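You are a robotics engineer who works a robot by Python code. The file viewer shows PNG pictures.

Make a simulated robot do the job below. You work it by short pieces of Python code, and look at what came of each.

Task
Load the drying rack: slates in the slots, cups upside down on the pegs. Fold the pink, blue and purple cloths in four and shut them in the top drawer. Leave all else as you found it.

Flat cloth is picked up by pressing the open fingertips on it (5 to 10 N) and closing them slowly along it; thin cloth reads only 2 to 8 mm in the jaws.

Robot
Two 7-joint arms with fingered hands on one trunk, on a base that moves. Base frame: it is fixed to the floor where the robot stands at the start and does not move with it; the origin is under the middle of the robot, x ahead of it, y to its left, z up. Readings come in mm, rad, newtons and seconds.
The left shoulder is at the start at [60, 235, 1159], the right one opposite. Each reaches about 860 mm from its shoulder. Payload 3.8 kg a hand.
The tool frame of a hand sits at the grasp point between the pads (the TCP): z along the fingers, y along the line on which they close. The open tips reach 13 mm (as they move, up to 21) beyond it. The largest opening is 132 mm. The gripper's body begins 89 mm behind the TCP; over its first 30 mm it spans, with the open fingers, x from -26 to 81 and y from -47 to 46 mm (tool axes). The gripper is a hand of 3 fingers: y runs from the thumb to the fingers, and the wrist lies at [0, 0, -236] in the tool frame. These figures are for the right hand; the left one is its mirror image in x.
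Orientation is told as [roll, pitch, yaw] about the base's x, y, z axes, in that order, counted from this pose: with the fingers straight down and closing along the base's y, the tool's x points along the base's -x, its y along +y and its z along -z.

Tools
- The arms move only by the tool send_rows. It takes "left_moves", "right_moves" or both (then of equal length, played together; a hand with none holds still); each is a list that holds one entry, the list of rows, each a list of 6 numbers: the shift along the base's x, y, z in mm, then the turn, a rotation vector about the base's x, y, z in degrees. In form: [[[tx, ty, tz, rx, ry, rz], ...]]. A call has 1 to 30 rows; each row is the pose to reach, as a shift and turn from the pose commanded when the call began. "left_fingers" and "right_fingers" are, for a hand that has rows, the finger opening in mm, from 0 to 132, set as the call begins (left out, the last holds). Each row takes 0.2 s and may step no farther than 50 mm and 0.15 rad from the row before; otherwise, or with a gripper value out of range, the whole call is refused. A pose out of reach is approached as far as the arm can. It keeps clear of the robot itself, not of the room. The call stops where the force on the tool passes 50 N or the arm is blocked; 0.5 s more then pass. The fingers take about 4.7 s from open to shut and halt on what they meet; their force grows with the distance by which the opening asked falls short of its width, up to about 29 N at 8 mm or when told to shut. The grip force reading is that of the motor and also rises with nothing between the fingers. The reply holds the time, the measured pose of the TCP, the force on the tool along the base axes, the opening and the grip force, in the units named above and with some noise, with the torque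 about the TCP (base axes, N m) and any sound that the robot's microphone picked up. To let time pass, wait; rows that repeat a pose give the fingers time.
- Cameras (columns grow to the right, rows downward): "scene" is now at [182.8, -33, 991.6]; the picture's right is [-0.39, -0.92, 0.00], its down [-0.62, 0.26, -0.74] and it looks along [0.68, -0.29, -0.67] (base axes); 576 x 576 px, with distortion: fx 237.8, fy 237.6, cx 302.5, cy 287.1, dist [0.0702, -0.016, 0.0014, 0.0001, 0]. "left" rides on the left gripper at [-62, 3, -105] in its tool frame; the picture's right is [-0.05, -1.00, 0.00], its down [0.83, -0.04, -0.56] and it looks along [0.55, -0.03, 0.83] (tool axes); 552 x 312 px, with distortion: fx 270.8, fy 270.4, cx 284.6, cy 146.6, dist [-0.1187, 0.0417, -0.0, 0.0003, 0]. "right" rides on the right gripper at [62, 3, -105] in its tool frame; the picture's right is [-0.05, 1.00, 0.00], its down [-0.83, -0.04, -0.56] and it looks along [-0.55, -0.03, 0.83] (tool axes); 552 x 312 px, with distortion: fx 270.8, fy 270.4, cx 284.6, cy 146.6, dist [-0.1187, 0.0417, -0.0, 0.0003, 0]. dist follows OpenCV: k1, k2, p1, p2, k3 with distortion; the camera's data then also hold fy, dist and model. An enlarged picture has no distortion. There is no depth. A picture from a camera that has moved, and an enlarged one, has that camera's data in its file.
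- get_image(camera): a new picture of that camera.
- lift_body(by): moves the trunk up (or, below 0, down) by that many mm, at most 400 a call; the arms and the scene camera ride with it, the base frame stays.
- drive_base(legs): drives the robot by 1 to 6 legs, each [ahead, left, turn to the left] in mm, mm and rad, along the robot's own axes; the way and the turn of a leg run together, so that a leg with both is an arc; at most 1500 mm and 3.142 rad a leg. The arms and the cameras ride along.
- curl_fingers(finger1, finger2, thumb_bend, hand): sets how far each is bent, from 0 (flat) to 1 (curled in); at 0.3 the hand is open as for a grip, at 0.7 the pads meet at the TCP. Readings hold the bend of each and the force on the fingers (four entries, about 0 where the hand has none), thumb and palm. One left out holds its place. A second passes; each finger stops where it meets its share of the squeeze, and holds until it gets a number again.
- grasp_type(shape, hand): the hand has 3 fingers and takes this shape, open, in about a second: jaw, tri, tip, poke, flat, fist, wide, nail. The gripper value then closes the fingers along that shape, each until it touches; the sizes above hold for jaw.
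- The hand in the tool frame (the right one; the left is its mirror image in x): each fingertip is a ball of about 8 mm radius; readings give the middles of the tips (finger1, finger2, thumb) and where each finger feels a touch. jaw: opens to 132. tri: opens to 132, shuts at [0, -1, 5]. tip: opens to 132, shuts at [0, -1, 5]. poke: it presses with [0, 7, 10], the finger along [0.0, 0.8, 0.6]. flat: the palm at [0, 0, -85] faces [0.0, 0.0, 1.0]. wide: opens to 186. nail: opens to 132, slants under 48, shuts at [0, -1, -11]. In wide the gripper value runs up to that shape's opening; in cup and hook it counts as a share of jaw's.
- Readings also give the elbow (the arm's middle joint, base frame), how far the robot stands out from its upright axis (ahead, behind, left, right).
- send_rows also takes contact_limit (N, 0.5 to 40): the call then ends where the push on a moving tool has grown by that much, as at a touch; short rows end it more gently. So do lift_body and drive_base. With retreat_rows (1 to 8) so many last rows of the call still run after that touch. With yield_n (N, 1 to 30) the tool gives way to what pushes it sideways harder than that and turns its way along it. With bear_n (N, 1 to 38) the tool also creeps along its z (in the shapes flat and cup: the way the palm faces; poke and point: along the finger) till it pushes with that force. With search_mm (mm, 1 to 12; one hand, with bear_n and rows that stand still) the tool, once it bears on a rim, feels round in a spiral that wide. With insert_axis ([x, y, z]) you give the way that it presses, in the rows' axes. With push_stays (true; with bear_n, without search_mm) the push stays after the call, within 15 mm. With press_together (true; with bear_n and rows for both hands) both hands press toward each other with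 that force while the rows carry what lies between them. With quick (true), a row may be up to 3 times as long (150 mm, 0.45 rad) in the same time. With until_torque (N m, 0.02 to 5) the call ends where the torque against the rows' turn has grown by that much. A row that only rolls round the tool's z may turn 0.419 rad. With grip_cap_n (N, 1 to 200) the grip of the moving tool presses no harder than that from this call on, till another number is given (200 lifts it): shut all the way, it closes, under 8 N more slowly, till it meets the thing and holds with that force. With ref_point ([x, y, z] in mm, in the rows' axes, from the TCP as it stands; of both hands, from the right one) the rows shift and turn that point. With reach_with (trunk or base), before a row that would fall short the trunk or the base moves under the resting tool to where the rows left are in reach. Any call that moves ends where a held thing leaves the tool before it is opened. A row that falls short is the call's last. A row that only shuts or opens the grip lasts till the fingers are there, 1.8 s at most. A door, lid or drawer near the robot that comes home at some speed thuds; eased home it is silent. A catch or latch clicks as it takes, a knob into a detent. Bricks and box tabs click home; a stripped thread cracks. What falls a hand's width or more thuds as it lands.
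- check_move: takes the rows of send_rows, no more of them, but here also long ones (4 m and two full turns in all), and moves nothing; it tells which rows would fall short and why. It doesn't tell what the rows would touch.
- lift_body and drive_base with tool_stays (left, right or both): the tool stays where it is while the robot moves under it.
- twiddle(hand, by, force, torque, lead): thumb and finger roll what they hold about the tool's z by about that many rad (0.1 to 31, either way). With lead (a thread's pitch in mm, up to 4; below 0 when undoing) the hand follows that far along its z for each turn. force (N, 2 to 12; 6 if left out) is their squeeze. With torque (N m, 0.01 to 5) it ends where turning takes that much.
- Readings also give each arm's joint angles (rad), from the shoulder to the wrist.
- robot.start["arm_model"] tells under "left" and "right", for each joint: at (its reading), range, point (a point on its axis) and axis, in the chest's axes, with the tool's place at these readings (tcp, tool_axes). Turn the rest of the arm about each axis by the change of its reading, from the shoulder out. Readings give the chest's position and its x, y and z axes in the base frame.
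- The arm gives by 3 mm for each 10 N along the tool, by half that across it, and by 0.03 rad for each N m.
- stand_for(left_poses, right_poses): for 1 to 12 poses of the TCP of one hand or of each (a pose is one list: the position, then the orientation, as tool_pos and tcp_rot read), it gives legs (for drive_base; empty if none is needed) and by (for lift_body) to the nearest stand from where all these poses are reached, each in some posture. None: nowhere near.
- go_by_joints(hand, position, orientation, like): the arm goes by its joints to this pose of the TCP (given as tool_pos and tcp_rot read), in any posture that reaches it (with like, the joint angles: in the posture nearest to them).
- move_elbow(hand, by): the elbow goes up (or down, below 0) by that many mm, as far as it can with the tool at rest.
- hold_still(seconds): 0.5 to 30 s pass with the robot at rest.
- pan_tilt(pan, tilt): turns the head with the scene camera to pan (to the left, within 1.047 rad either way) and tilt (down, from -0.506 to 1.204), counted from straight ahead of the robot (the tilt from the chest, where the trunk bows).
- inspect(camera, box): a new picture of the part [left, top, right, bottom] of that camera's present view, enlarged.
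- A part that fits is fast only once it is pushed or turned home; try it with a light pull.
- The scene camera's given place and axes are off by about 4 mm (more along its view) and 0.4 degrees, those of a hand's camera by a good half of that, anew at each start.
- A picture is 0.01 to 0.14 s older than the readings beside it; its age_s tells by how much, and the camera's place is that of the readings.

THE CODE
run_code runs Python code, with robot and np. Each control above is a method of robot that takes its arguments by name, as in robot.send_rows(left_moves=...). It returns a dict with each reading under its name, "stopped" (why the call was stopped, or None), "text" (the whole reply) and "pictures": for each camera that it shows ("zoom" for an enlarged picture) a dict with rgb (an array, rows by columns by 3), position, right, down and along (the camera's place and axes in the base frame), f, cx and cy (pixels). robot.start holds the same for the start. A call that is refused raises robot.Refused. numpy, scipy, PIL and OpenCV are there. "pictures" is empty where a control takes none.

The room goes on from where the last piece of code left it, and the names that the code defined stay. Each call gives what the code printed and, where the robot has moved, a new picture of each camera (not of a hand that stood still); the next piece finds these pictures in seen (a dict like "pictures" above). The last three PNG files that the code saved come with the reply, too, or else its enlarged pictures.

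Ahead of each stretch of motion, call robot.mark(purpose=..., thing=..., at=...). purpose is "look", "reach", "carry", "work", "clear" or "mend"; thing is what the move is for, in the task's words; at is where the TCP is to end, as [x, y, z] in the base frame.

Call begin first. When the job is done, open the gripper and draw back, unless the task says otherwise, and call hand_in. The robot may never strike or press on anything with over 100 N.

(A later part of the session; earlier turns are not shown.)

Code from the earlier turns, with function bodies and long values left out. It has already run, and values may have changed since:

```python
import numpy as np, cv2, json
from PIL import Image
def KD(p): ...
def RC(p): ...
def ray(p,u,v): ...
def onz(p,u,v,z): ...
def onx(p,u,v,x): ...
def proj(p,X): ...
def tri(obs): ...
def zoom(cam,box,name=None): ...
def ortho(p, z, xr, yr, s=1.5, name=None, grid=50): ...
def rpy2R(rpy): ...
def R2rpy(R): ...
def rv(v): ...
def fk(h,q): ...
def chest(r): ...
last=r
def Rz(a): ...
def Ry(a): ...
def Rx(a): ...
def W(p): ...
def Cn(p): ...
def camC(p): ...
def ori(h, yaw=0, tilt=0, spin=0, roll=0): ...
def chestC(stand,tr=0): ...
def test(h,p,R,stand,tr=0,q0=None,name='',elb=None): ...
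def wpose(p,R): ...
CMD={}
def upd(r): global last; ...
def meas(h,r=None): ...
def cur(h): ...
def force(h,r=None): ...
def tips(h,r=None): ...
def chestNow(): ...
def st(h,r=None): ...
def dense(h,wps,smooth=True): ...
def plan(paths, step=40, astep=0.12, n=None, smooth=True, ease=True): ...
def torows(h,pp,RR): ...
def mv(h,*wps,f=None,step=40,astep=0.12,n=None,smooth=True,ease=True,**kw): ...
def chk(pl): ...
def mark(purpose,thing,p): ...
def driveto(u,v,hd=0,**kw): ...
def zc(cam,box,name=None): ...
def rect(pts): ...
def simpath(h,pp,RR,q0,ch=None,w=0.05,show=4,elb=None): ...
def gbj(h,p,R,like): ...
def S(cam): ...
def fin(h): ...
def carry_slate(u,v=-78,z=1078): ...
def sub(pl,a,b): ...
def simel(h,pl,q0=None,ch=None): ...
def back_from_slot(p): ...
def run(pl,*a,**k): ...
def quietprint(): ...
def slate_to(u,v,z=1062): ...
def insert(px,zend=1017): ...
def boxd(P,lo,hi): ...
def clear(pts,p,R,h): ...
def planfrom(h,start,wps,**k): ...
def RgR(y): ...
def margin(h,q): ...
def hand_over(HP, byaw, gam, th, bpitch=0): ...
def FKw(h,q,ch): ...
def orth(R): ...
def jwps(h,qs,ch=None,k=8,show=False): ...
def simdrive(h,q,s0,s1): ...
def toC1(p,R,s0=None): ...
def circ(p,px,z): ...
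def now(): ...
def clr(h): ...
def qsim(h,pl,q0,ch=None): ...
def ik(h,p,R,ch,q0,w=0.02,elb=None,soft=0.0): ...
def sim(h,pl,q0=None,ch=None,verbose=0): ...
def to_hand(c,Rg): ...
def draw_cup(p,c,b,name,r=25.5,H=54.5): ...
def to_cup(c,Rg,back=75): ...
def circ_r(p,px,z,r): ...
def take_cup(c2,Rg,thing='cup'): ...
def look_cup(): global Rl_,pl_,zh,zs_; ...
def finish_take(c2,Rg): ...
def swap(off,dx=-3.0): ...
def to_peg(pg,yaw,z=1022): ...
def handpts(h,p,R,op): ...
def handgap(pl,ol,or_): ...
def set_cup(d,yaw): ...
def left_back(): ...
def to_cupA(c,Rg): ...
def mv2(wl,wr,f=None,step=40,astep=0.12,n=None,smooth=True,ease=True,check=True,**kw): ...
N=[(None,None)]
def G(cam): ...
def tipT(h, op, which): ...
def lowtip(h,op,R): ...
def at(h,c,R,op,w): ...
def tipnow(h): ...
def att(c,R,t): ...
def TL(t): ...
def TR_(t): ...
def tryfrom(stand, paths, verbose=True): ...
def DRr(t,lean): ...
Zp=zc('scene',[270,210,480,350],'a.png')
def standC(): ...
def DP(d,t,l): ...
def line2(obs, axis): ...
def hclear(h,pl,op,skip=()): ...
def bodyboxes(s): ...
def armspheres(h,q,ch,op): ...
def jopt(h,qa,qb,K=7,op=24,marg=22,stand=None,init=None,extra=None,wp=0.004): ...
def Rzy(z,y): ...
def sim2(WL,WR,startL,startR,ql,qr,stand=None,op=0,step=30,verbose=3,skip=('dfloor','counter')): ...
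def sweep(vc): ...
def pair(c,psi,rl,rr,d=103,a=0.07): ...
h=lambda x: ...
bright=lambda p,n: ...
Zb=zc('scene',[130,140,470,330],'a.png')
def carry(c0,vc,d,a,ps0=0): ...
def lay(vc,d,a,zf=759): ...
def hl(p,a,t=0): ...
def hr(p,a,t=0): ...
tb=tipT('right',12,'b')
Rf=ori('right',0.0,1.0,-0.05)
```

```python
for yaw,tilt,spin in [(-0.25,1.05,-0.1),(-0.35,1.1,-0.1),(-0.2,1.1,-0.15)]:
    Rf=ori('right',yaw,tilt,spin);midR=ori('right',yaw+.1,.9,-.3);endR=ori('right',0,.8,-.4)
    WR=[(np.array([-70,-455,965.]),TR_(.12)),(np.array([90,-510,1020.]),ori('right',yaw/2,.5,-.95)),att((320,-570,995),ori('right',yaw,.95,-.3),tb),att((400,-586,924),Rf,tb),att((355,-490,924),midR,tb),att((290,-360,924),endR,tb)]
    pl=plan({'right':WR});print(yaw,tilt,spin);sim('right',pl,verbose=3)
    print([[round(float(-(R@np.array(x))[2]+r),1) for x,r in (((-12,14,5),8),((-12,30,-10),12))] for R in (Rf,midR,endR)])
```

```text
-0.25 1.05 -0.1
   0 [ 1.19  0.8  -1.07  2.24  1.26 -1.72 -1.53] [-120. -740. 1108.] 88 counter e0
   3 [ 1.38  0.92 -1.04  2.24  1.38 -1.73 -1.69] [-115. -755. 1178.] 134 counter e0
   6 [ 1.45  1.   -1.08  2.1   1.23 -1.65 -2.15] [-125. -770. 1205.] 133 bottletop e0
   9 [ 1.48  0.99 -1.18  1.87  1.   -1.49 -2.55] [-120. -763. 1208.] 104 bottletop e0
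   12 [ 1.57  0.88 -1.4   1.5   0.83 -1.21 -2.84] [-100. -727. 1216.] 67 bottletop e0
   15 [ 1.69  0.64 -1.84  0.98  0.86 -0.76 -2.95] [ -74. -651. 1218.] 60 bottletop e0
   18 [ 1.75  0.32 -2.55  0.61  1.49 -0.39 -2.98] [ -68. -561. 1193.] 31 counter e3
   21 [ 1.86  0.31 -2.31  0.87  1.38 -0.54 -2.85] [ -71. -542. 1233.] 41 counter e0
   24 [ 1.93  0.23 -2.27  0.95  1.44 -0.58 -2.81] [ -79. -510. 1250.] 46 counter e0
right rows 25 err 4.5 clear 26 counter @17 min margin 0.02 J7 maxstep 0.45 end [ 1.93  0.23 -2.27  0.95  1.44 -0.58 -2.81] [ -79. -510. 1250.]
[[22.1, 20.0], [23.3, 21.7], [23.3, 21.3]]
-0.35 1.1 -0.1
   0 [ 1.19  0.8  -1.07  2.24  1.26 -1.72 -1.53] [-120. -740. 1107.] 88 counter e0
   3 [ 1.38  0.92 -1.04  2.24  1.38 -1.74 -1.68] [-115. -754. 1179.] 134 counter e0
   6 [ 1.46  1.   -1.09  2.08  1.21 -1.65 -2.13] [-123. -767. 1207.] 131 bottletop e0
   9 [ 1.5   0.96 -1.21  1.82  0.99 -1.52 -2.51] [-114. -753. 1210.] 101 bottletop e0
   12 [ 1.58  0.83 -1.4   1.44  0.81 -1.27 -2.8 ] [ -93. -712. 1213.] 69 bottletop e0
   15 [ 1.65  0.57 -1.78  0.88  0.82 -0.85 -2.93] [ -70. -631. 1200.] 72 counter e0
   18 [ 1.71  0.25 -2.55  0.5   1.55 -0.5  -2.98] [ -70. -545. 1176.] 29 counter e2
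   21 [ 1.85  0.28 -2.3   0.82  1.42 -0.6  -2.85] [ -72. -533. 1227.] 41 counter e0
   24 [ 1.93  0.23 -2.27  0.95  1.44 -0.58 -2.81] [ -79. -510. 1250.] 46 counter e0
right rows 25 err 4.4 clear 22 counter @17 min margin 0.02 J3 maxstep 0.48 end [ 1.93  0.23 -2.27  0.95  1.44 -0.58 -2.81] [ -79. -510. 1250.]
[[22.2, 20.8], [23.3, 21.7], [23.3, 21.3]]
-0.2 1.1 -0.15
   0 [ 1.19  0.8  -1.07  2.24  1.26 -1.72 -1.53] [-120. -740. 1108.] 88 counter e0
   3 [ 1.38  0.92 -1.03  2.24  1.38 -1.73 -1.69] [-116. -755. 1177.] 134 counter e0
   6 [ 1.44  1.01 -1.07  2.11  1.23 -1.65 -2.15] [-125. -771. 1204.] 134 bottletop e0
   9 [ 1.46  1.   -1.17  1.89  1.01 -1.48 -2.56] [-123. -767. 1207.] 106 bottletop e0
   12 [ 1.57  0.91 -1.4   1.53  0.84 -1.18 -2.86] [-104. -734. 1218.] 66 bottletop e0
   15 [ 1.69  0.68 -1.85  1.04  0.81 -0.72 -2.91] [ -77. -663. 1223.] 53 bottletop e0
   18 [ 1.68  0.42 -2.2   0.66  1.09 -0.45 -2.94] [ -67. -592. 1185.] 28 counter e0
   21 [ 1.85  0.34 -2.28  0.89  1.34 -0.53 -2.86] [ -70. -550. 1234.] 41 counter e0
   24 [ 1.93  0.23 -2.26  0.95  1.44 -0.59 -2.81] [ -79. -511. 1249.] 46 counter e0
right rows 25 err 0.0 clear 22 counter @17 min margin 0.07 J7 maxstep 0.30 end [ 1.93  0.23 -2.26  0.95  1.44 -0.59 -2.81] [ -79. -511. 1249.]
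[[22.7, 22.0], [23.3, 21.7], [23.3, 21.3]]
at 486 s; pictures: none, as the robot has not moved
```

```python
CMD.clear()
WR=[(np.array([-72,-455,965.]),TR_(.12)),(np.array([80,-520,1030.]),ori('right',-.12,.42,-1.0)),(np.array([262,-580,1035.]),ori('right',-.3,.82,-.45))]
WL=[(np.array([-74,-275,965.]),TL(.12)),(np.array([10,-270,1005.]),ori('left',-.1,.25,1.0)),(np.array([110,-265,1015.]),ori('left',-.2,.45,.3))]
ql,qr,pl=sim2(WL,WR,meas('left'),meas('right'),last['left_joint angles'],last['right_joint angles'],op=56,step=38,verbose=3,skip=('dfloor',))
t=chk(pl);assert 'every row' in t
mark('reach','purple cloth',WR[-1][0])
run(pl,{'left':12,'right':70})
Pr=G('right');Image.fromarray(Pr['rgb']).resize((1104,624),Image.BICUBIC).save('b.png')
ortho(Pr,920,(130,470),(-820,-520),3,'c.png',grid=20)
Zq=zc('scene',[395,125,560,210],'a.png')
```

```text
0 [ -87. -279.  910.] e0 gap 68 body 41 lhead obs 32 rcounter mar 0.27 rJ4 el [-112.  -69. 1358.] [-120. -739. 1106.]
3 [ -61. -274.  978.] e0 gap 91 body 53 lhead obs 57 lcounter mar 0.27 rJ4 el [-140.  -40. 1392.] [-116. -756. 1175.]
6 [ -19. -271.  998.] e0 gap 123 body 94 lhead obs 73 lcounter mar 0.32 rJ6 el [-142.  -29. 1391.] [-127. -774. 1205.]
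9 [  23. -269. 1007.] e0 gap 154 body 121 lhead obs 66 lcounter mar 0.43 rJ6 el [-139.  -23. 1383.] [-130. -778. 1212.]
12 [  63. -267. 1012.] e0 gap 165 body 140 lhead obs 70 lcounter mar 0.32 rJ7 el [-135.  -22. 1376.] [-122. -765. 1212.]
15 [ 103. -265. 1015.] e0 gap 183 body 156 lhead obs 49 rbottle mar 0.16 rJ7 el [-130.  -18. 1366.] [-111. -747. 1227.]
16 [ 110. -265. 1015.] e0 gap 183 body 159 lhead obs 50 rbottle mar 0.16 rJ7 el [-129.  -17. 1364.] [-109. -742. 1235.]
ALL e0 gap 68 body 37 lhead obs 32 rcounter mar 0.16 rJ7 [ 2.14  0.85 -1.99  1.83 -1.58  0.83 -0.05] [ 1.62  0.95 -1.44  1.52  0.88 -1.2  -2.84]
every row is in reach
left fingertips at the last pose, as now bent (base frame): [[557.0, -99.0, 1012.0], [535.0, -99.0, 1002.0], [541.0, -171.0, 1016.0]]
right fingertips at the last pose, as now bent (base frame): [[630.0, -503.0, 1028.0], [620.0, -487.0, 1013.0], [672.0, -445.0, 1044.0]]
left p [ 111.  -264.7 1015.5] z [ 0.44 -0.07 -0.9 ] y [-0.08  0.99 -0.12] F [-0.2  0.2  0.3] M [ 0.   -0.02  0.  ] open 11.2 grip 0.0 elbow [-129.  -20. 1366.] q [ 2.15  0.84 -2.    1.83 -1.6   0.83 -0.03] stop None
right p [ 260.2 -579.8 1038.9] z [ 0.7  -0.22 -0.68] y [-0.55 -0.77 -0.32] F [-0.1 -1.  -0.7] M [0.02 0.06 0.15] open 68.6 grip 0.0 elbow [-109. -746. 1201.] q [ 1.48  0.92 -1.22  1.53  0.78 -1.31 -2.92] stop None
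   left joints allow a turn about the tool's z of: [2.967, -2.967] | right joints allow a turn about the tool's z of: [6.283, -0.175]
at 491 s; pictures: scene, right, left, b.png, c.png, a.png
```

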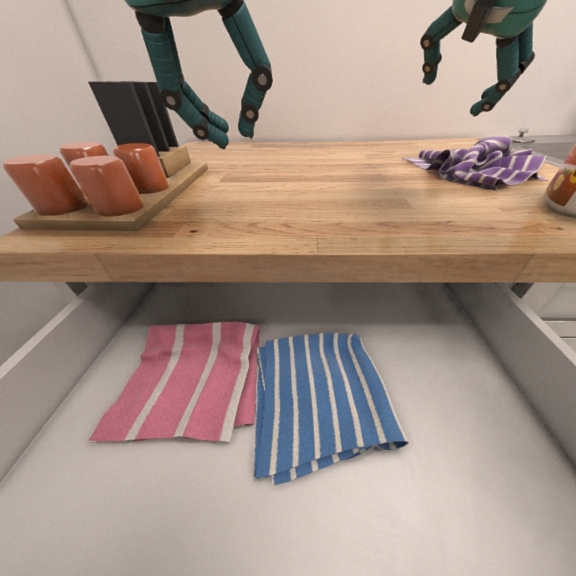

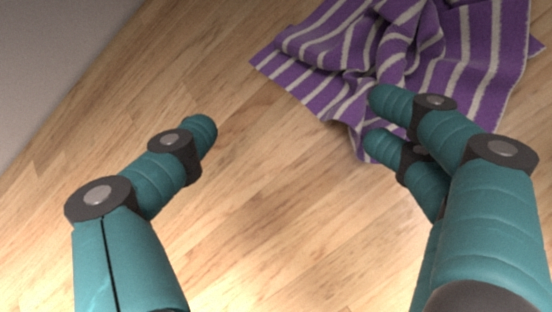

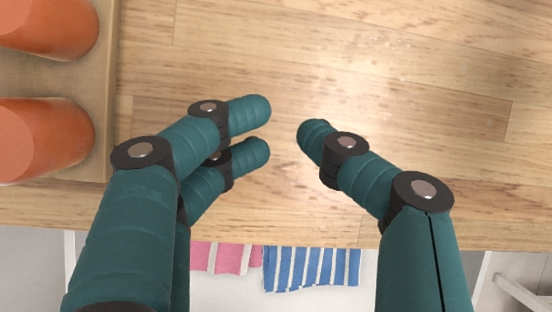

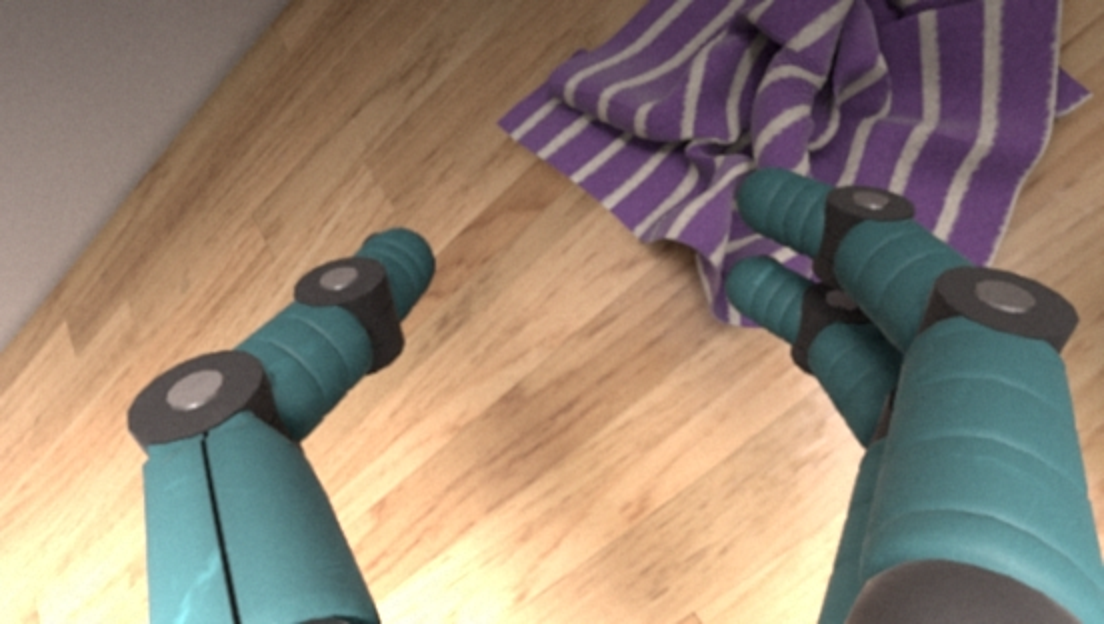

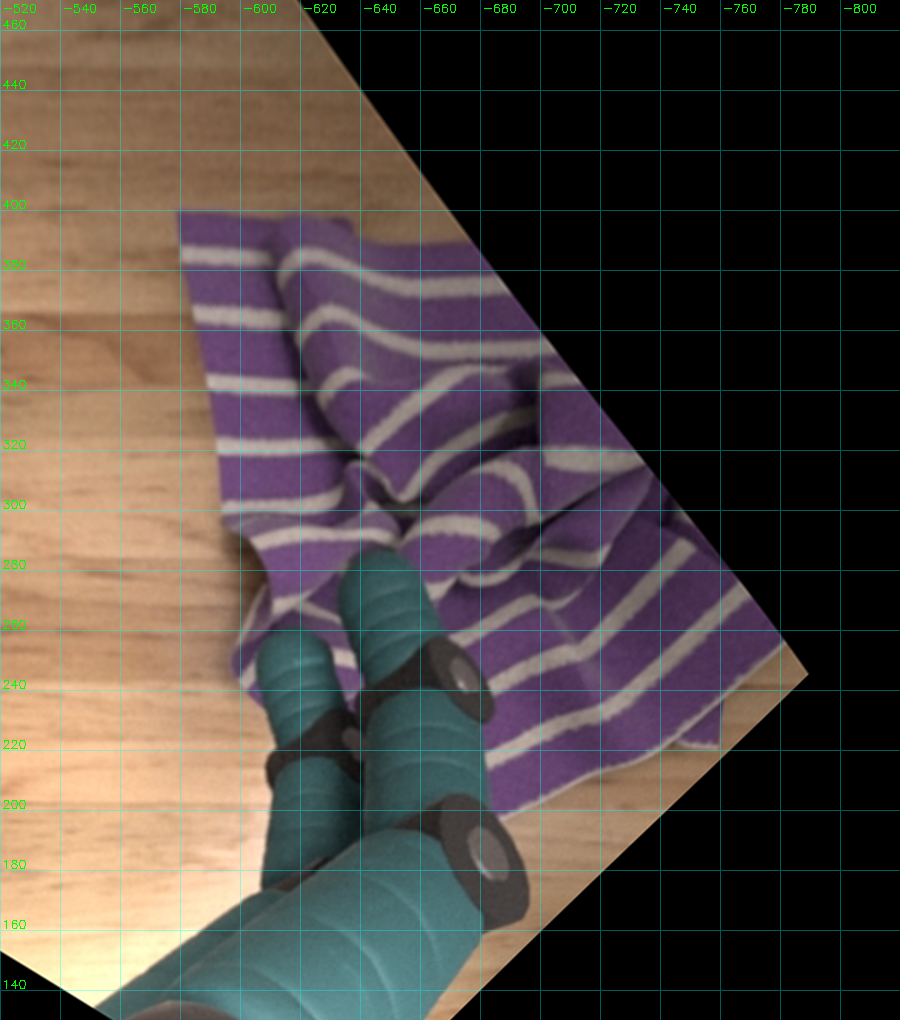

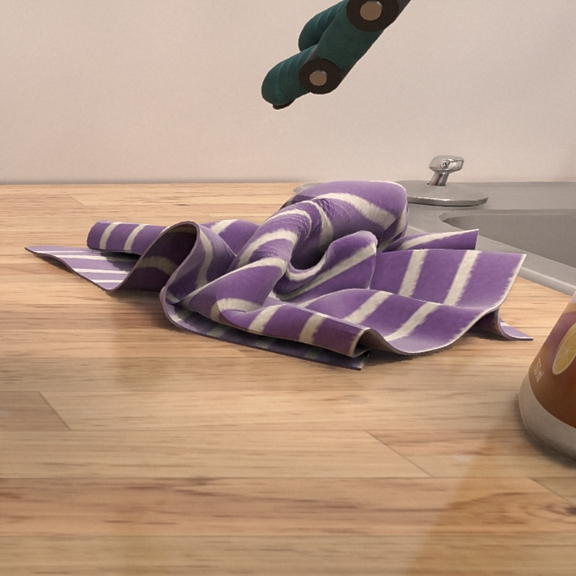

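```python
tb70=np.array(last['right_fingertips'][1]);print(last['right_fingertips'])
CMD.clear()
for yaw,tilt,spin in [(-0.1,1.05,-0.6),(-0.1,1.1,-0.8),(0,1.1,-0.9),(-0.2,1.1,-0.6)]:
    Rf=ori('right',yaw,tilt,spin);midR=ori('right',yaw+.1,.95,spin);endR=ori('right',.15,.8,spin)
    WR=[att((355,-592,975),ori('right',yaw,tilt-.05,spin),tb70),att((388,-590,924),Rf,tb70),att((350,-490,924),midR,tb70),att((290,-350,924),endR,tb70)]
    pl=plan({'right':WR});print(yaw,tilt,spin,[[round(float(-(R@np.array(x))[2]+r),1) for x,r in (((-12,43,5),8),((-12,53,-20),12.5),((12,43,5),8))] for R in (Rf,endR)]);sim('right',pl)
    chk(pl)
```

```text
[[12.0, 43.4, 4.7], [-12.0, 42.6, 4.9], [0.1, -44.2, 4.8]]
-0.1 1.05 -0.6 [[40.1, 37.1, 23.0], [36.0, 27.1, 21.8]]
right rows 13 err 0.0 clear 38 bottletop @2 min margin 0.10 J7 maxstep 0.26 end [ 1.82  0.28 -1.97  0.87  1.33 -0.63 -2.9 ] [ -73. -527. 1224.]
every row is in reach
right fingertips at the last pose, as now bent (base frame): [[722.0, -259.0, 935.0], [708.0, -246.0, 921.0], [749.0, -181.0, 963.0]]
-0.1 1.1 -0.8 [[45.2, 44.8, 30.3], [39.6, 31.8, 27.6]]
right rows 13 err 0.0 clear 31 bottletop @3 min margin 0.12 J7 maxstep 0.25 end [ 1.68  0.32 -1.62  0.86  1.08 -0.78 -2.82] [ -69. -550. 1191.]
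every row is in reach
right fingertips at the last pose, as now bent (base frame): [[720.0, -263.0, 932.0], [708.0, -246.0, 921.0], [757.0, -193.0, 971.0]]
0 1.1 -0.9 [[46.9, 47.1, 33.6], [41.0, 33.7, 30.3]]
right rows 14 err 0.0 clear 17 bottletop @4 min margin 0.12 J7 maxstep 0.21 end [ 1.66  0.33 -1.57  0.86  1.05 -0.8  -2.75] [ -69. -554. 1186.]
every row is in reach
right fingertips at the last pose, as now bent (base frame): [[718.0, -264.0, 931.0], [708.0, -246.0, 921.0], [760.0, -201.0, 975.0]]
-0.2 1.1 -0.6 [[40.7, 38.9, 23.1], [36.0, 27.1, 21.8]]
right rows 13 err 0.0 clear 41 counter @5 min margin 0.07 J7 maxstep 0.28 end [ 1.78  0.29 -1.86  0.87  1.24 -0.69 -2.93] [ -71. -535. 1214.]
every row is in reach
right fingertips at the last pose, as now bent (base frame): [[722.0, -259.0, 935.0], [708.0, -246.0, 921.0], [749.0, -181.0, 963.0]]
at 491 s; pictures: scene
```

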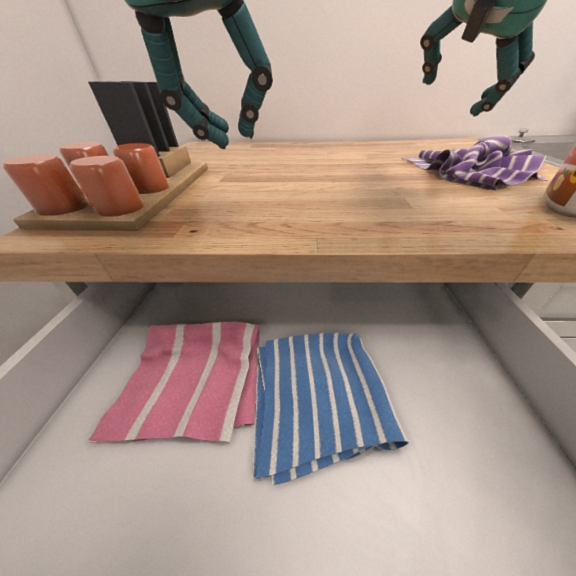

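```python
Rf=ori('right',-.1,1.03,-.6);midR=ori('right',0,.95,-.62);endR=ori('right',.12,.85,-.7)
CMD.clear();mark('reach','purple cloth',(388,-590,924))
mv('right',att((355,-592,978),ori('right',-.15,.97,-.55),tb70),att((386,-591,938),Rf,tb70),step=32)
print(tips('right').round(1))
Pr=G('right');ortho(Pr,917,(330,440),(-650,-540),6,'c.png',grid=10)
Image.fromarray(Pr['rgb']).resize((1104,624),Image.BICUBIC).save('b.png')
```

```text
right p [ 403.1 -564.9  972.2] z [ 0.85 -0.09 -0.51] y [-0.37 -0.79 -0.48] F [-0.4 -0.9 -1. ] M [-0.01 -0.    0.15] open 68.6 grip 0.0 elbow [ -74. -638. 1163.] q [ 1.52  0.55 -1.53  0.69  0.8  -0.57 -2.96] stop None
   right joints allow a turn about the tool's z of: [6.283, -0.175]
[[ 395.2 -606.9  957.4]
 [ 387.  -591.8  940.6]
 [ 423.7 -530.3  991.1]]
at 493 s; pictures: scene, right, c.png, b.png
```

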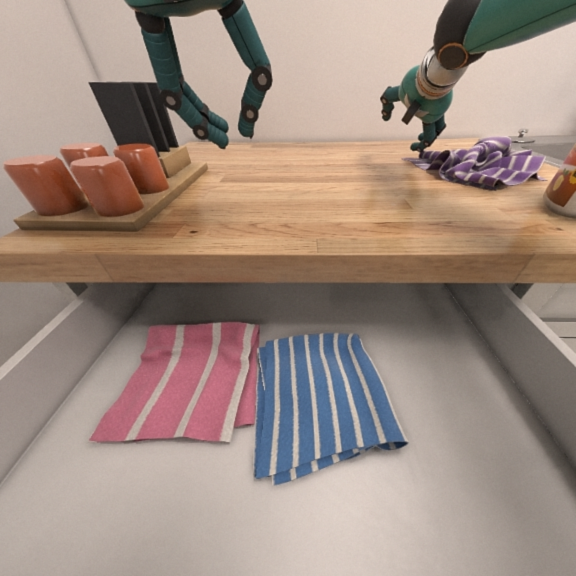

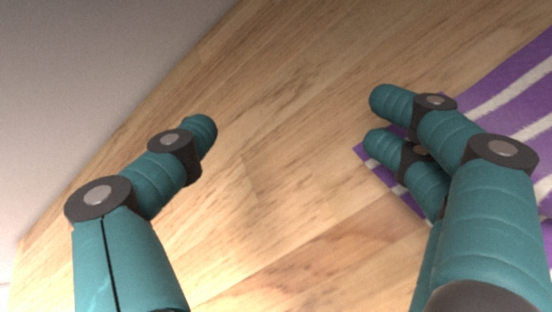

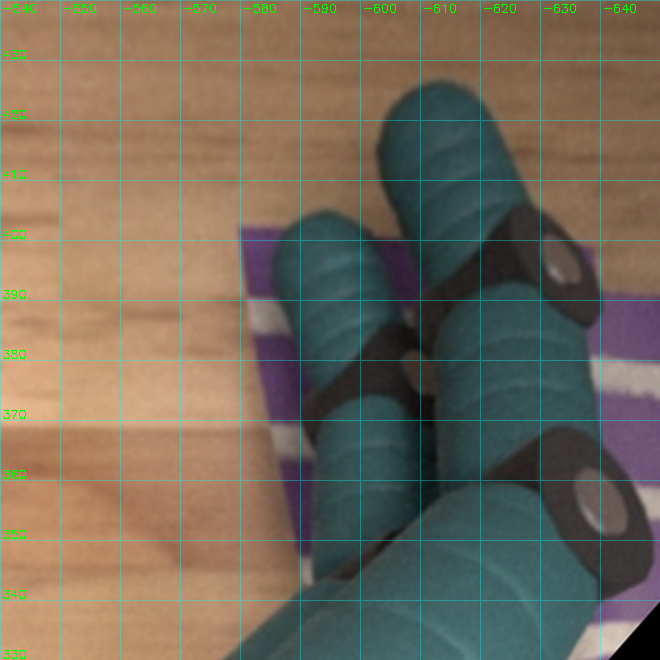

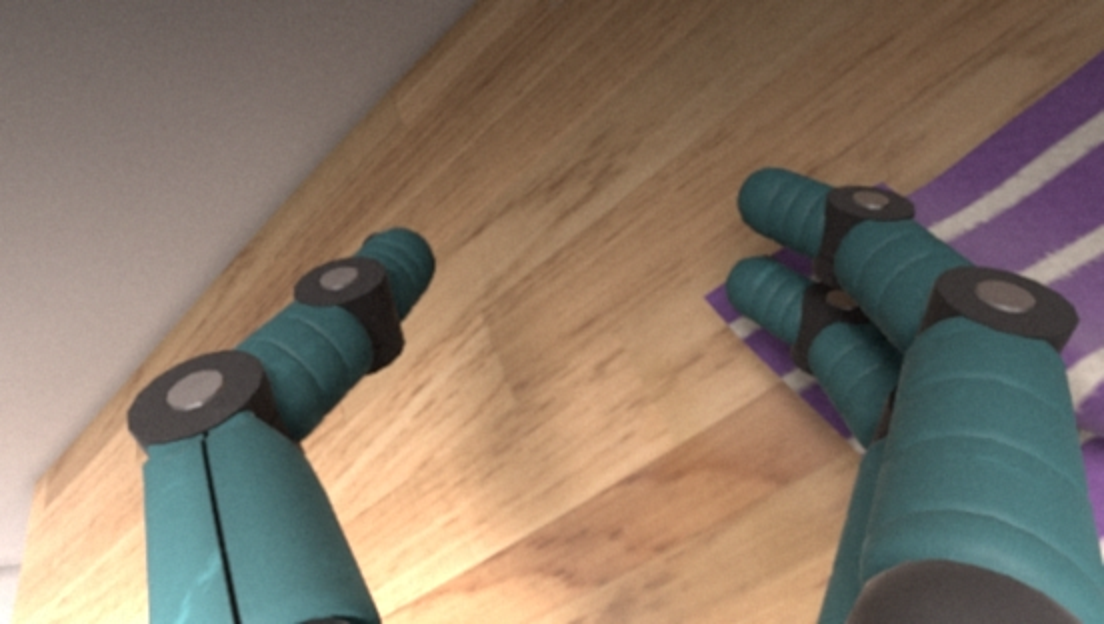

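```python
CMD.clear()
Rf=ori('right',-.1,1.03,-.66);midR=ori('right',0,.95,-.75);endR=ori('right',.12,.85,-.85)
mv('right',att((388,-591,928),Rf,tb70),n=2,quiet=True)
mv('right',(None,None),n=1,hold=5,bear_n=3,insert_axis=[0,0,-1]);fin('right');print(tips('right').round(1))
zr=tips('right')[1,2];tb70=np.array(last['right_fingertips'][1])
WR=[att((358,-490,zr),midR,tb70),att((303,-345,zr),endR,tb70)]
pl=plan({'right':WR},step=20);sim('right',pl);t=chk(pl);assert 'every row' in t
mark('work','purple cloth',(303,-345,zr))
run(pl,bear_n=3,insert_axis=[0,0,-1]);fin('right');print(tips('right').round(1))
Pr=G('right');Image.fromarray(Pr['rgb']).resize((1104,624),Image.BICUBIC).save('b.png')
Zq=zc('scene',[290,120,560,240],'a.png')
```

```text
right joints allow a turn about the tool's z of: [6.283, -0.175]
right p [ 404.1 -566.3  955.2] z [ 0.85 -0.08 -0.51] y [-0.39 -0.76 -0.52] F [-0.6 -1.9  4.9] M [-0.16  0.17  0.18] open 68.0 grip 0.1 elbow [ -74. -631. 1150.] q [ 1.48  0.52 -1.52  0.63  0.78 -0.53 -2.92] stop None
   right joints allow a turn about the tool's z of: [6.283, -0.175]
[0.0, 0.0, 0.0, 0.1, 0.1, 0.0] [[12.0, 43.4, 4.7], [-12.1, 40.7, 5.0], [0.1, -44.2, 4.8]] None
[[ 395.4 -607.4  938.3]
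 [ 388.4 -589.8  923.1]
 [ 425.4 -533.2  975.9]]
right rows 15 err 0.0 clear 44 counter @0 min margin 0.14 J7 maxstep 0.06 end [ 1.7   0.27 -1.71  0.79  1.09 -0.72 -2.7 ] [ -72. -534. 1191.]
every row is in reach
right fingertips at the last pose, as now bent (base frame): [[730.0, -261.0, 926.0], [721.0, -242.0, 916.0], [770.0, -196.0, 970.0]]
right p [ 322.8 -325.4  956.5] z [ 0.75  0.09 -0.66] y [-0.41 -0.72 -0.56] F [-0.2 -1.9  3.6] M [-0.06  0.06  0.14] open 69.0 grip 0.1 elbow [ -72. -543. 1164.] q [ 1.59  0.27 -1.43  0.79  0.88 -0.83 -2.8 ] stop None
   right joints allow a turn about the tool's z of: [6.283, -0.349]
[0.0, 0.0, 0.1, 0.0, 0.0, 0.0] [[12.0, 43.4, 4.7], [-11.7, 43.0, 4.8], [0.1, -44.2, 4.8]] None
[[ 314.7 -364.4  935. ]
 [ 302.6 -347.8  923.3]
 [ 344.7 -293.4  978.2]]
at 499 s; pictures: scene, right, b.png, a.png
```

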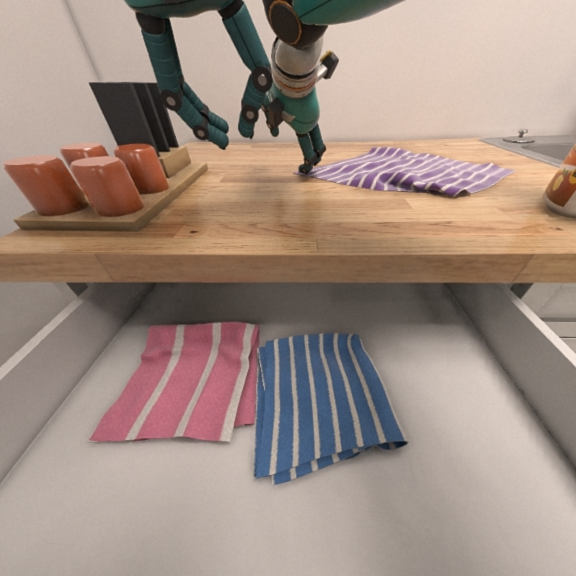

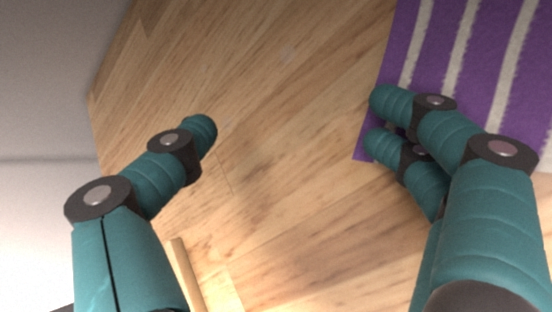

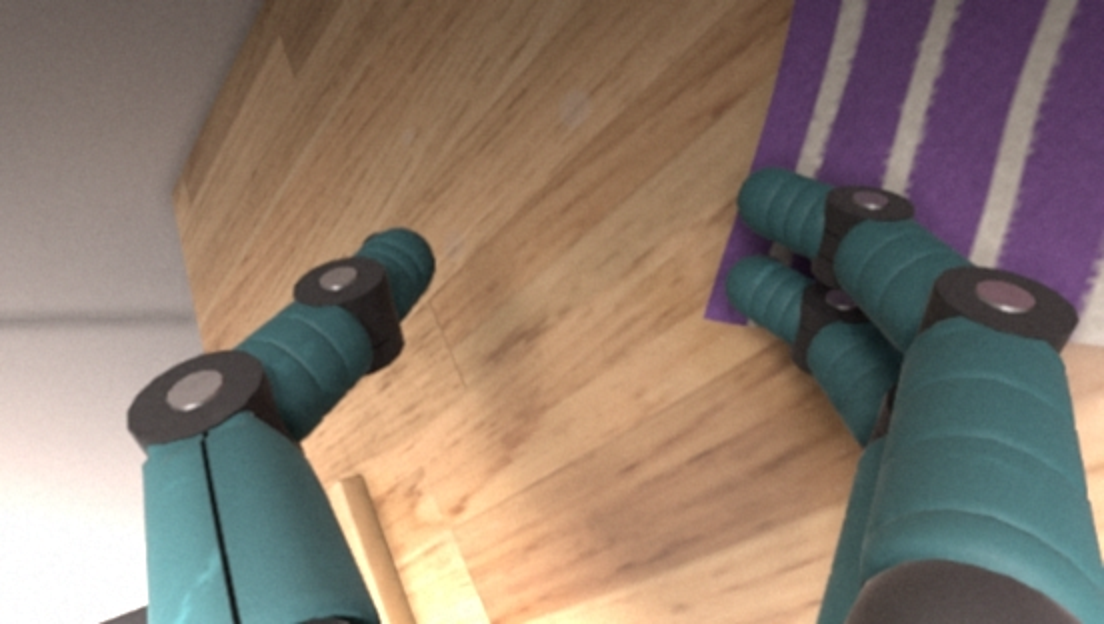

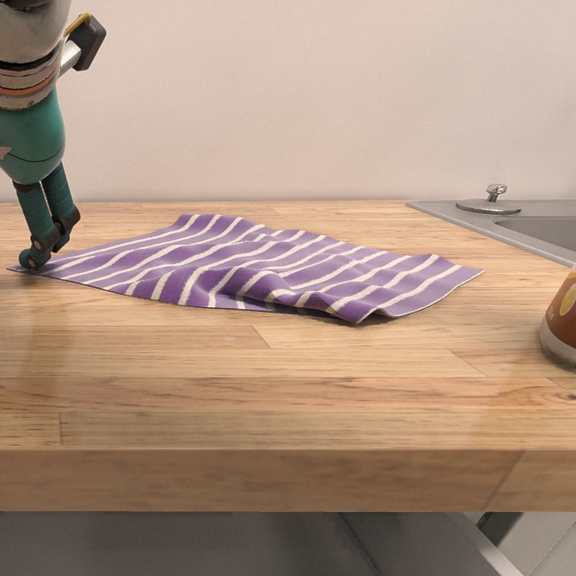

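```python
ortho(Zq,918,(80,580),(-800,-300),1.9,'a.png',grid=50)
for n,px in dict(FL=(7,268),FR=(181,214),NR=(484,270),NL=(357,324)).items(): print(n,onz(Zq,*px,917).round(1))
Zq2=zc('scene',[400,165,500,215],'b.png')
print(onz(Pr,h(704),h(319),916).round(1))
```

```text
FL [ 299.4 -324.7  917. ]
FR [ 539.6 -533.6  917. ]
NR [ 295.9 -754.8  917. ]
NL [ 160.6 -578.3  917. ]
[ 303.5 -331.4  916. ]
at 499 s; pictures: a.png, b.png
```

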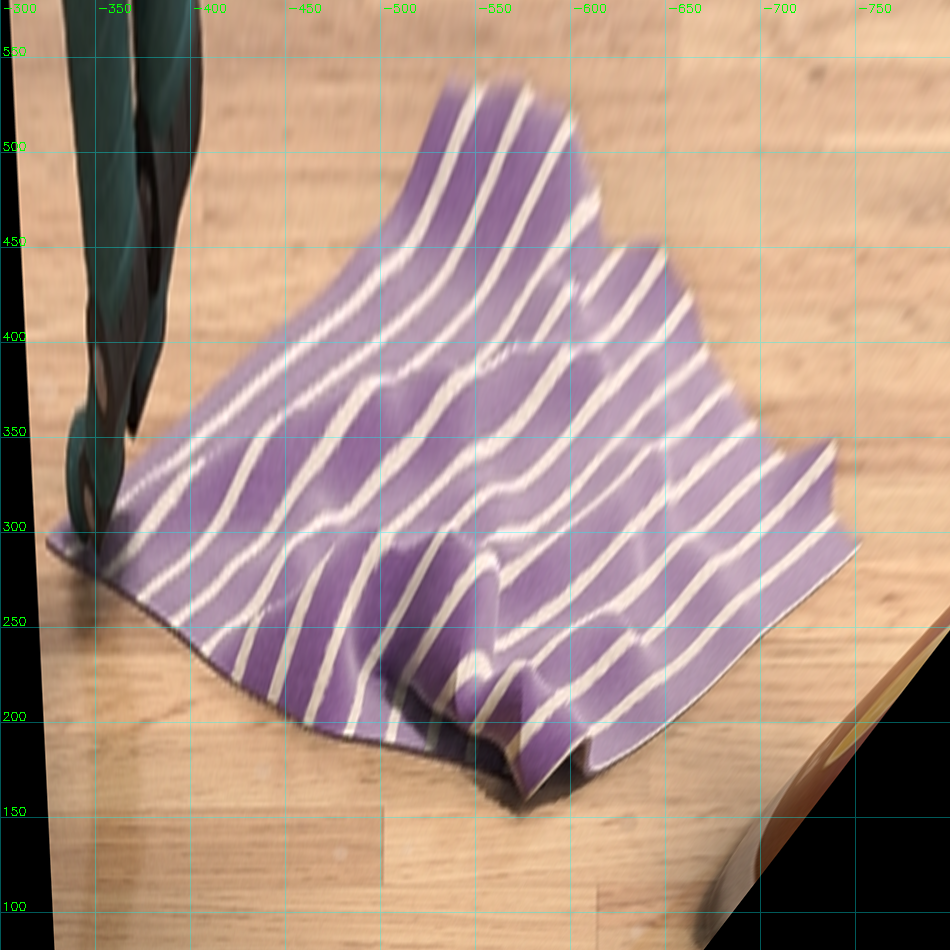

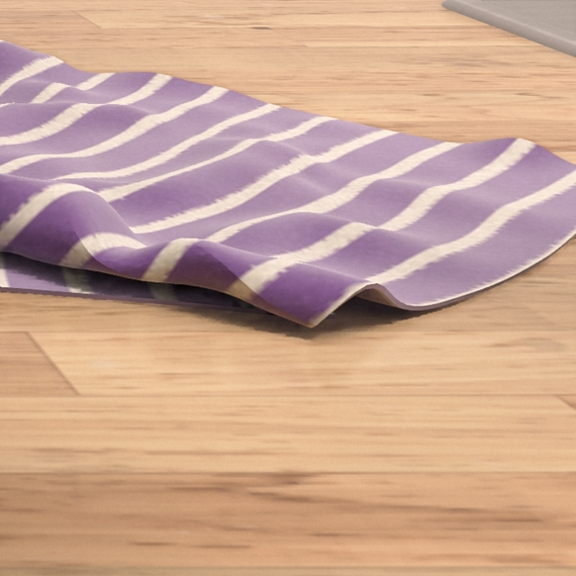

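```python
CMD.clear()
pR,RR_=meas('right');pL,RL_=meas('left')
RN1=ori('right',-.05,.72,-.95);RF1=ori('left',-.3,.78,0);tl=tipT('left',12,'a');print([(RF1@tipT('left',12,w))[2].round(1) for w in 'abt'])
WR=[(pR+[-8,-3,28],RR_),att((235,-450,972),ori('right',.03,.78,-.9),tb70),att((190,-525,958),RN1,tb70),att((184,-531,945),RN1,tb70)]
WL=[(pL+[5,10,0],RL_),(np.array([190,-265,1005.]),ori('left',-.25,.6,.15)),att((285,-325,965),RF1,tl),att((303,-345,942),RF1,tl)]
ql,qr,pl=sim2(WL,WR,meas('left'),meas('right'),last['left_joint angles'],last['right_joint angles'],op=60,step=32,verbose=2,skip=('dfloor','counter','cab'))
t=chk(pl);assert 'every row' in t
mark('reach','purple cloth',WR[-1][0])
run(pl);print(tips('left').round(1),tips('right').round(1))
Pl=G('left');Pr=G('right')
ortho(Pl,917,(250,370),(-410,-290),5,'a.png',grid=10);ortho(Pr,917,(130,260),(-620,-480),5,'b.png',grid=10)
Zq=zc('scene',[390,140,510,220],'c.png')
```

```text
[np.float64(-11.7), np.float64(5.2), np.float64(-2.8)]
0 [ 112. -258. 1016.] e0 gap 22 body 116 rhead obs 70 lcups mar 0.22 rJ7 el [-132.  -15. 1366.] [ -70. -552. 1179.]
2 [ 138. -257. 1013.] e0 gap 39 body 154 rhead obs 66 lcups mar 0.35 rJ7 el [-127.  -15. 1358.] [ -68. -601. 1201.]
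4 [ 183. -264. 1006.] e0 gap 56 body 185 rhead obs 65 lcups mar 0.45 rJ7 el [-114.  -26. 1339.] [ -79. -670. 1215.]
6 [ 231. -288.  997.] e0 gap 81 body 184 lhead obs 79 lcups mar 0.51 rJ7 el [ -96.  -55. 1314.] [ -94. -713. 1220.]
8 [ 279. -333.  981.] e0 gap 70 body 162 lhead obs 79 rbottletop mar 0.56 rJ7 el [ -80. -102. 1274.] [-108. -742. 1220.]
10 [ 304. -360.  954.] e0 gap 61 body 129 lhead obs 80 rbottletop mar 0.60 rJ7 el [ -74. -138. 1230.] [-113. -750. 1214.]
ALL e0 gap 22 body 116 rhead obs 65 lcups mar 0.22 rJ7 [ 1.81  0.36 -1.96  0.92 -1.69  0.52 -0.63] [ 1.54  0.95 -1.45  1.69  0.89 -1.11 -2.41]
every row is in reach
left fingertips at the last pose, as now bent (base frame): [[736.0, -249.0, 958.0], [721.0, -242.0, 942.0], [715.0, -271.0, 951.0]]
right fingertips at the last pose, as now bent (base frame): [[581.0, -429.0, 947.0], [574.0, -408.0, 938.0], [639.0, -380.0, 990.0]]
left p [ 304.8 -360.3  956.1] z [ 0.67 -0.2  -0.71] y [ 0.29  0.96 -0.  ] F [-0.1  0.4  0.4] M [-0.03  0.03 -0.03] open 11.2 grip 0.0 elbow [ -74. -138. 1229.] q [ 1.8   0.36 -1.93  0.91 -1.68  0.54 -0.65] stop None
right p [ 211.3 -517.4  972.5] z [ 0.66 -0.03 -0.75] y [-0.64 -0.54 -0.54] F [-0.4 -0.7 -0.8] M [ 0.03 -0.02  0.1 ] open 69.6 grip 0.1 elbow [-114. -753. 1200.] q [ 1.48  0.95 -1.38  1.69  0.87 -1.14 -2.43] stop None
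   left joints allow a turn about the tool's z of: [2.269, -3.665] | right joints allow a turn about the tool's z of: [6.283, -1.222]
[[ 320.6 -351.2  960.9]
 [ 303.9 -345.9  944.3]
 [ 303.2 -376.2  953.1]] [[ 191.3 -551.2  949.9]
 [ 182.4 -531.4  939.4]
 [ 242.8 -493.6  992.9]]
at 501 s; pictures: scene, right, left, a.png, b.png, c.png
```

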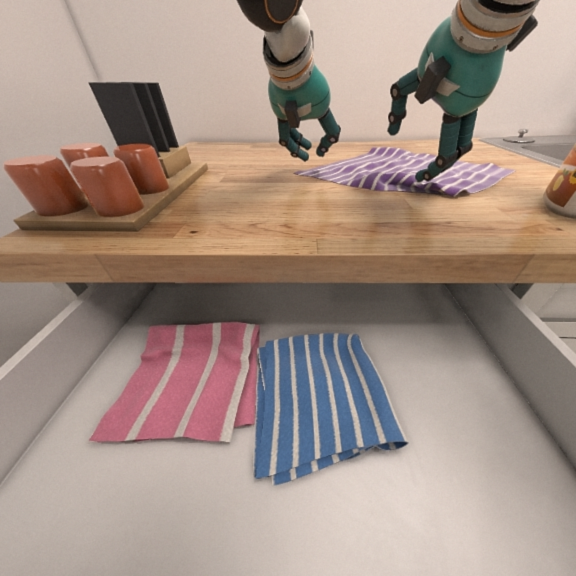

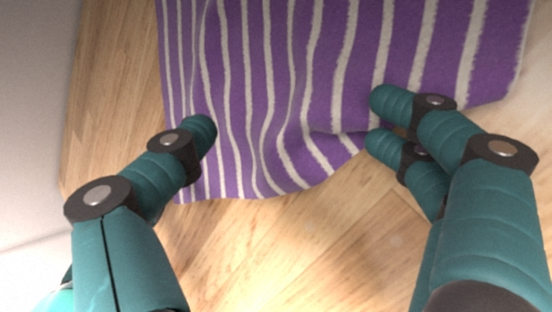

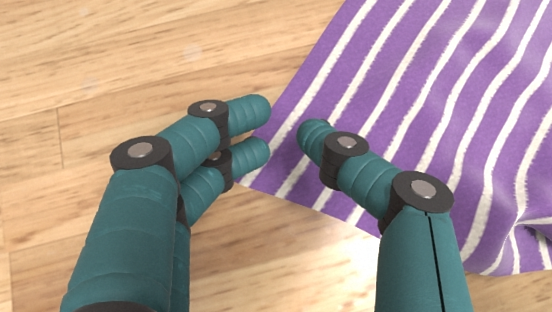

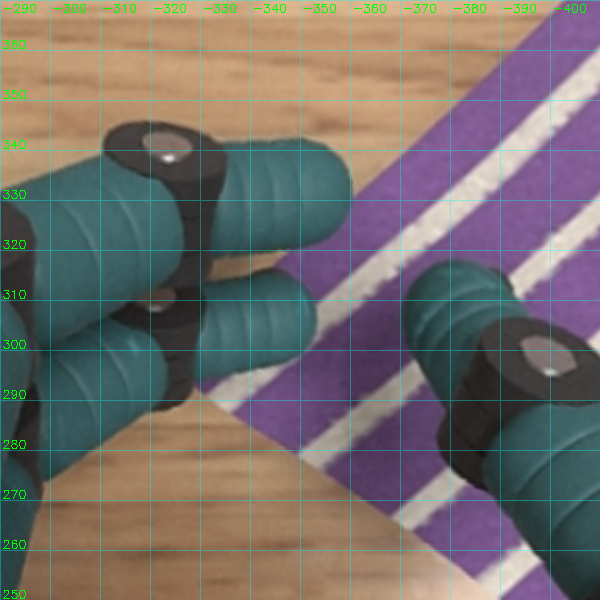

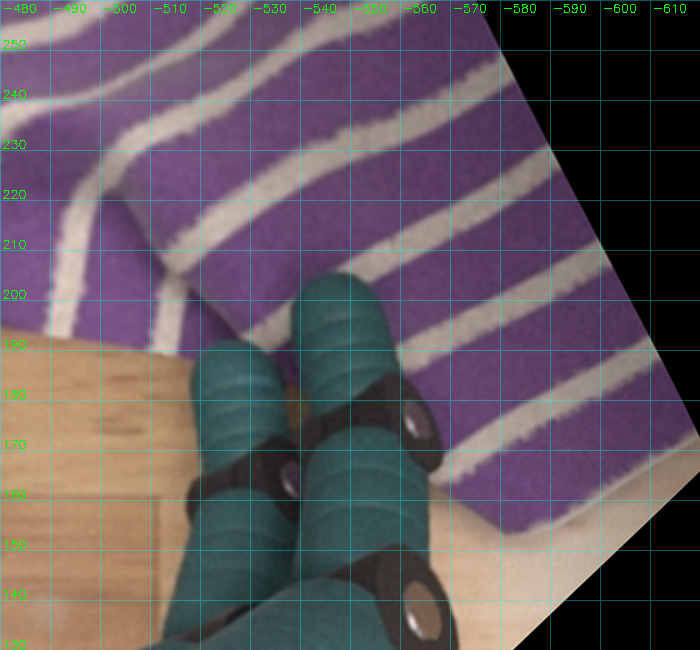

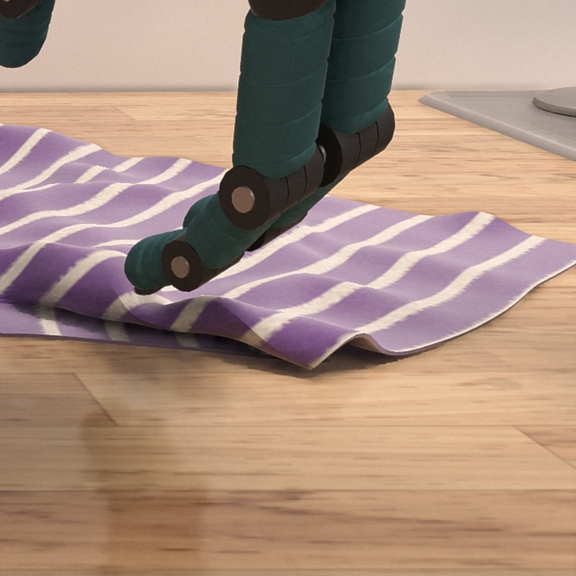

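```python
CMD.clear();tl=tipnow('left');tb70=np.array(last['right_fingertips'][1])
mv2([att((298,-339,928),RF1,tl)],[att((195,-518,929),RN1,tb70)],n=3,check=False,quiet=True)
mv2(N,N,n=1,hold=5,check=False,bear_n=3,insert_axis=[0,0,-1])
print(tips('left').round(1),tips('right').round(1))
zl=tips('left')[1,2];zr=tips('right')[1,2]
WL=[att((262,-262,zl),ori('left',-.15,.62),tl),att((175,-215,zl),ori('left',0,.42),tl)]
WR=[att((190,-456,zr),ori('right',0,.62,-.95),tb70),att((150,-420,zr),ori('right',0,.52,-.95),tb70)]
ql,qr,pl=sim2(WL,WR,meas('left'),meas('right'),last['left_joint angles'],last['right_joint angles'],op=40,step=18,verbose=3,skip=('dfloor','counter','cab'))
t=chk(pl);assert 'every row' in t
mark('work','purple cloth',(20,-417,zr))
run(pl,bear_n=3,insert_axis=[0,0,-1]);print(tips('left').round(1),tips('right').round(1))
Zq=zc('scene',[200,120,520,260],'a.png')
ortho(Zq,918,(80,560),(-680,-180),1.9,'b.png',grid=50)
Pr=G('right');Image.fromarray(Pr['rgb']).resize((1104,624),Image.BICUBIC).save('c.png')
```

```text
left joints allow a turn about the tool's z of: [2.443, -4.189] | right joints allow a turn about the tool's z of: [6.283, -1.222]
left p [ 298.8 -353.   935.5] z [ 0.68 -0.21 -0.71] y [0.3  0.95 0.  ] F [0.8 0.5 4.9] M [ 0.07  0.   -0.02] open 11.6 grip 0.1 elbow [ -73. -131. 1223.] q [ 1.78  0.37 -1.97  0.96 -1.78  0.49 -0.54] stop None
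right p [ 223.6 -503.9  952.9] z [ 0.66 -0.03 -0.75] y [-0.64 -0.55 -0.53] F [-0.9 -1.7  2.4] M [-0.    0.08  0.14] open 68.3 grip 0.0 elbow [-104. -733. 1188.] q [ 1.47  0.87 -1.39  1.6   0.84 -1.12 -2.44] stop None
   left joints allow a turn about the tool's z of: [2.443, -4.189] | right joints allow a turn about the tool's z of: [6.283, -1.222]
[[ 314.7 -344.   940.5]
 [ 298.3 -338.6  923.7]
 [ 297.1 -368.8  932.5]] [[ 203.7 -538.   930.8]
 [ 195.4 -516.8  922.3]
 [ 255.1 -479.7  972.9]]
0 [ 297. -344.  935.] e0 gap 64 body 137 lhead obs 80 rbottletop mar 0.56 rJ7 el [ -74. -126. 1226.] [-102. -728. 1188.]
3 [ 280. -296.  935.] e0 gap 65 body 163 lhead obs 91 rbottletop mar 0.51 rJ7 el [ -76.  -96. 1245.] [ -88. -697. 1188.]
6 [ 253. -262.  934.] e0 gap 67 body 177 lhead obs 62 lcups mar 0.47 rJ7 el [ -80.  -73. 1262.] [ -81. -674. 1189.]
9 [ 210. -237.  933.] e0 gap 71 body 170 rhead obs 34 lcups mar 0.49 rJ7 el [ -89.  -50. 1283.] [ -78. -664. 1190.]
11 [ 184. -229.  933.] e0 gap 75 body 164 rhead obs 27 lcups mar 0.51 rJ7 el [ -94.  -40. 1294.] [ -78. -663. 1191.]
ALL e0 gap 64 body 137 lhead obs 27 lcups mar 0.47 rJ7 [ 1.92  0.71 -2.01  1.46 -1.57  0.81 -0.38] [ 1.55  0.65 -1.37  1.49  1.06 -1.26 -2.49]
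every row is in reach
left fingertips at the last pose, as now bent (base frame): [[633.0, -97.0, 930.0], [612.0, -94.0, 920.0], [618.0, -124.0, 926.0]]
right fingertips at the last pose, as now bent (base frame): [[568.0, -314.0, 927.0], [560.0, -292.0, 921.0], [632.0, -263.0, 959.0]]
left p [ 183.6 -228.3  933.8] z [ 0.41 -0.   -0.91] y [-0.  1. -0.] F [ 1.1 -0.2  2.9] M [0.04 0.03 0.  ] open 11.9 grip 0.0 elbow [ -93.  -35. 1290.] q [ 1.91  0.72 -1.99  1.47 -1.59  0.82 -0.37] stop None
right p [ 184.8 -403.5  948.2] z [ 0.5   0.   -0.87] y [-0.71 -0.58 -0.41] F [ 0.5 -0.9  2.2] M [0.08 0.14 0.1 ] open 69.0 grip 0.0 elbow [ -77. -663. 1189.] q [ 1.55  0.65 -1.36  1.49  1.06 -1.26 -2.49] stop None
   left joints allow a turn about the tool's z of: [2.618, -3.316] | right joints allow a turn about the tool's z of: [6.283, -0.524]
[[ 197.  -214.8  933.9]
 [ 174.4 -213.3  924.2]
 [ 185.5 -243.9  930. ]] [[ 162.6 -438.5  930. ]
 [ 149.9 -419.6  923.3]
 [ 218.4 -377.9  962. ]]
at 507 s; pictures: scene, right, left, a.png, b.png, c.png
```

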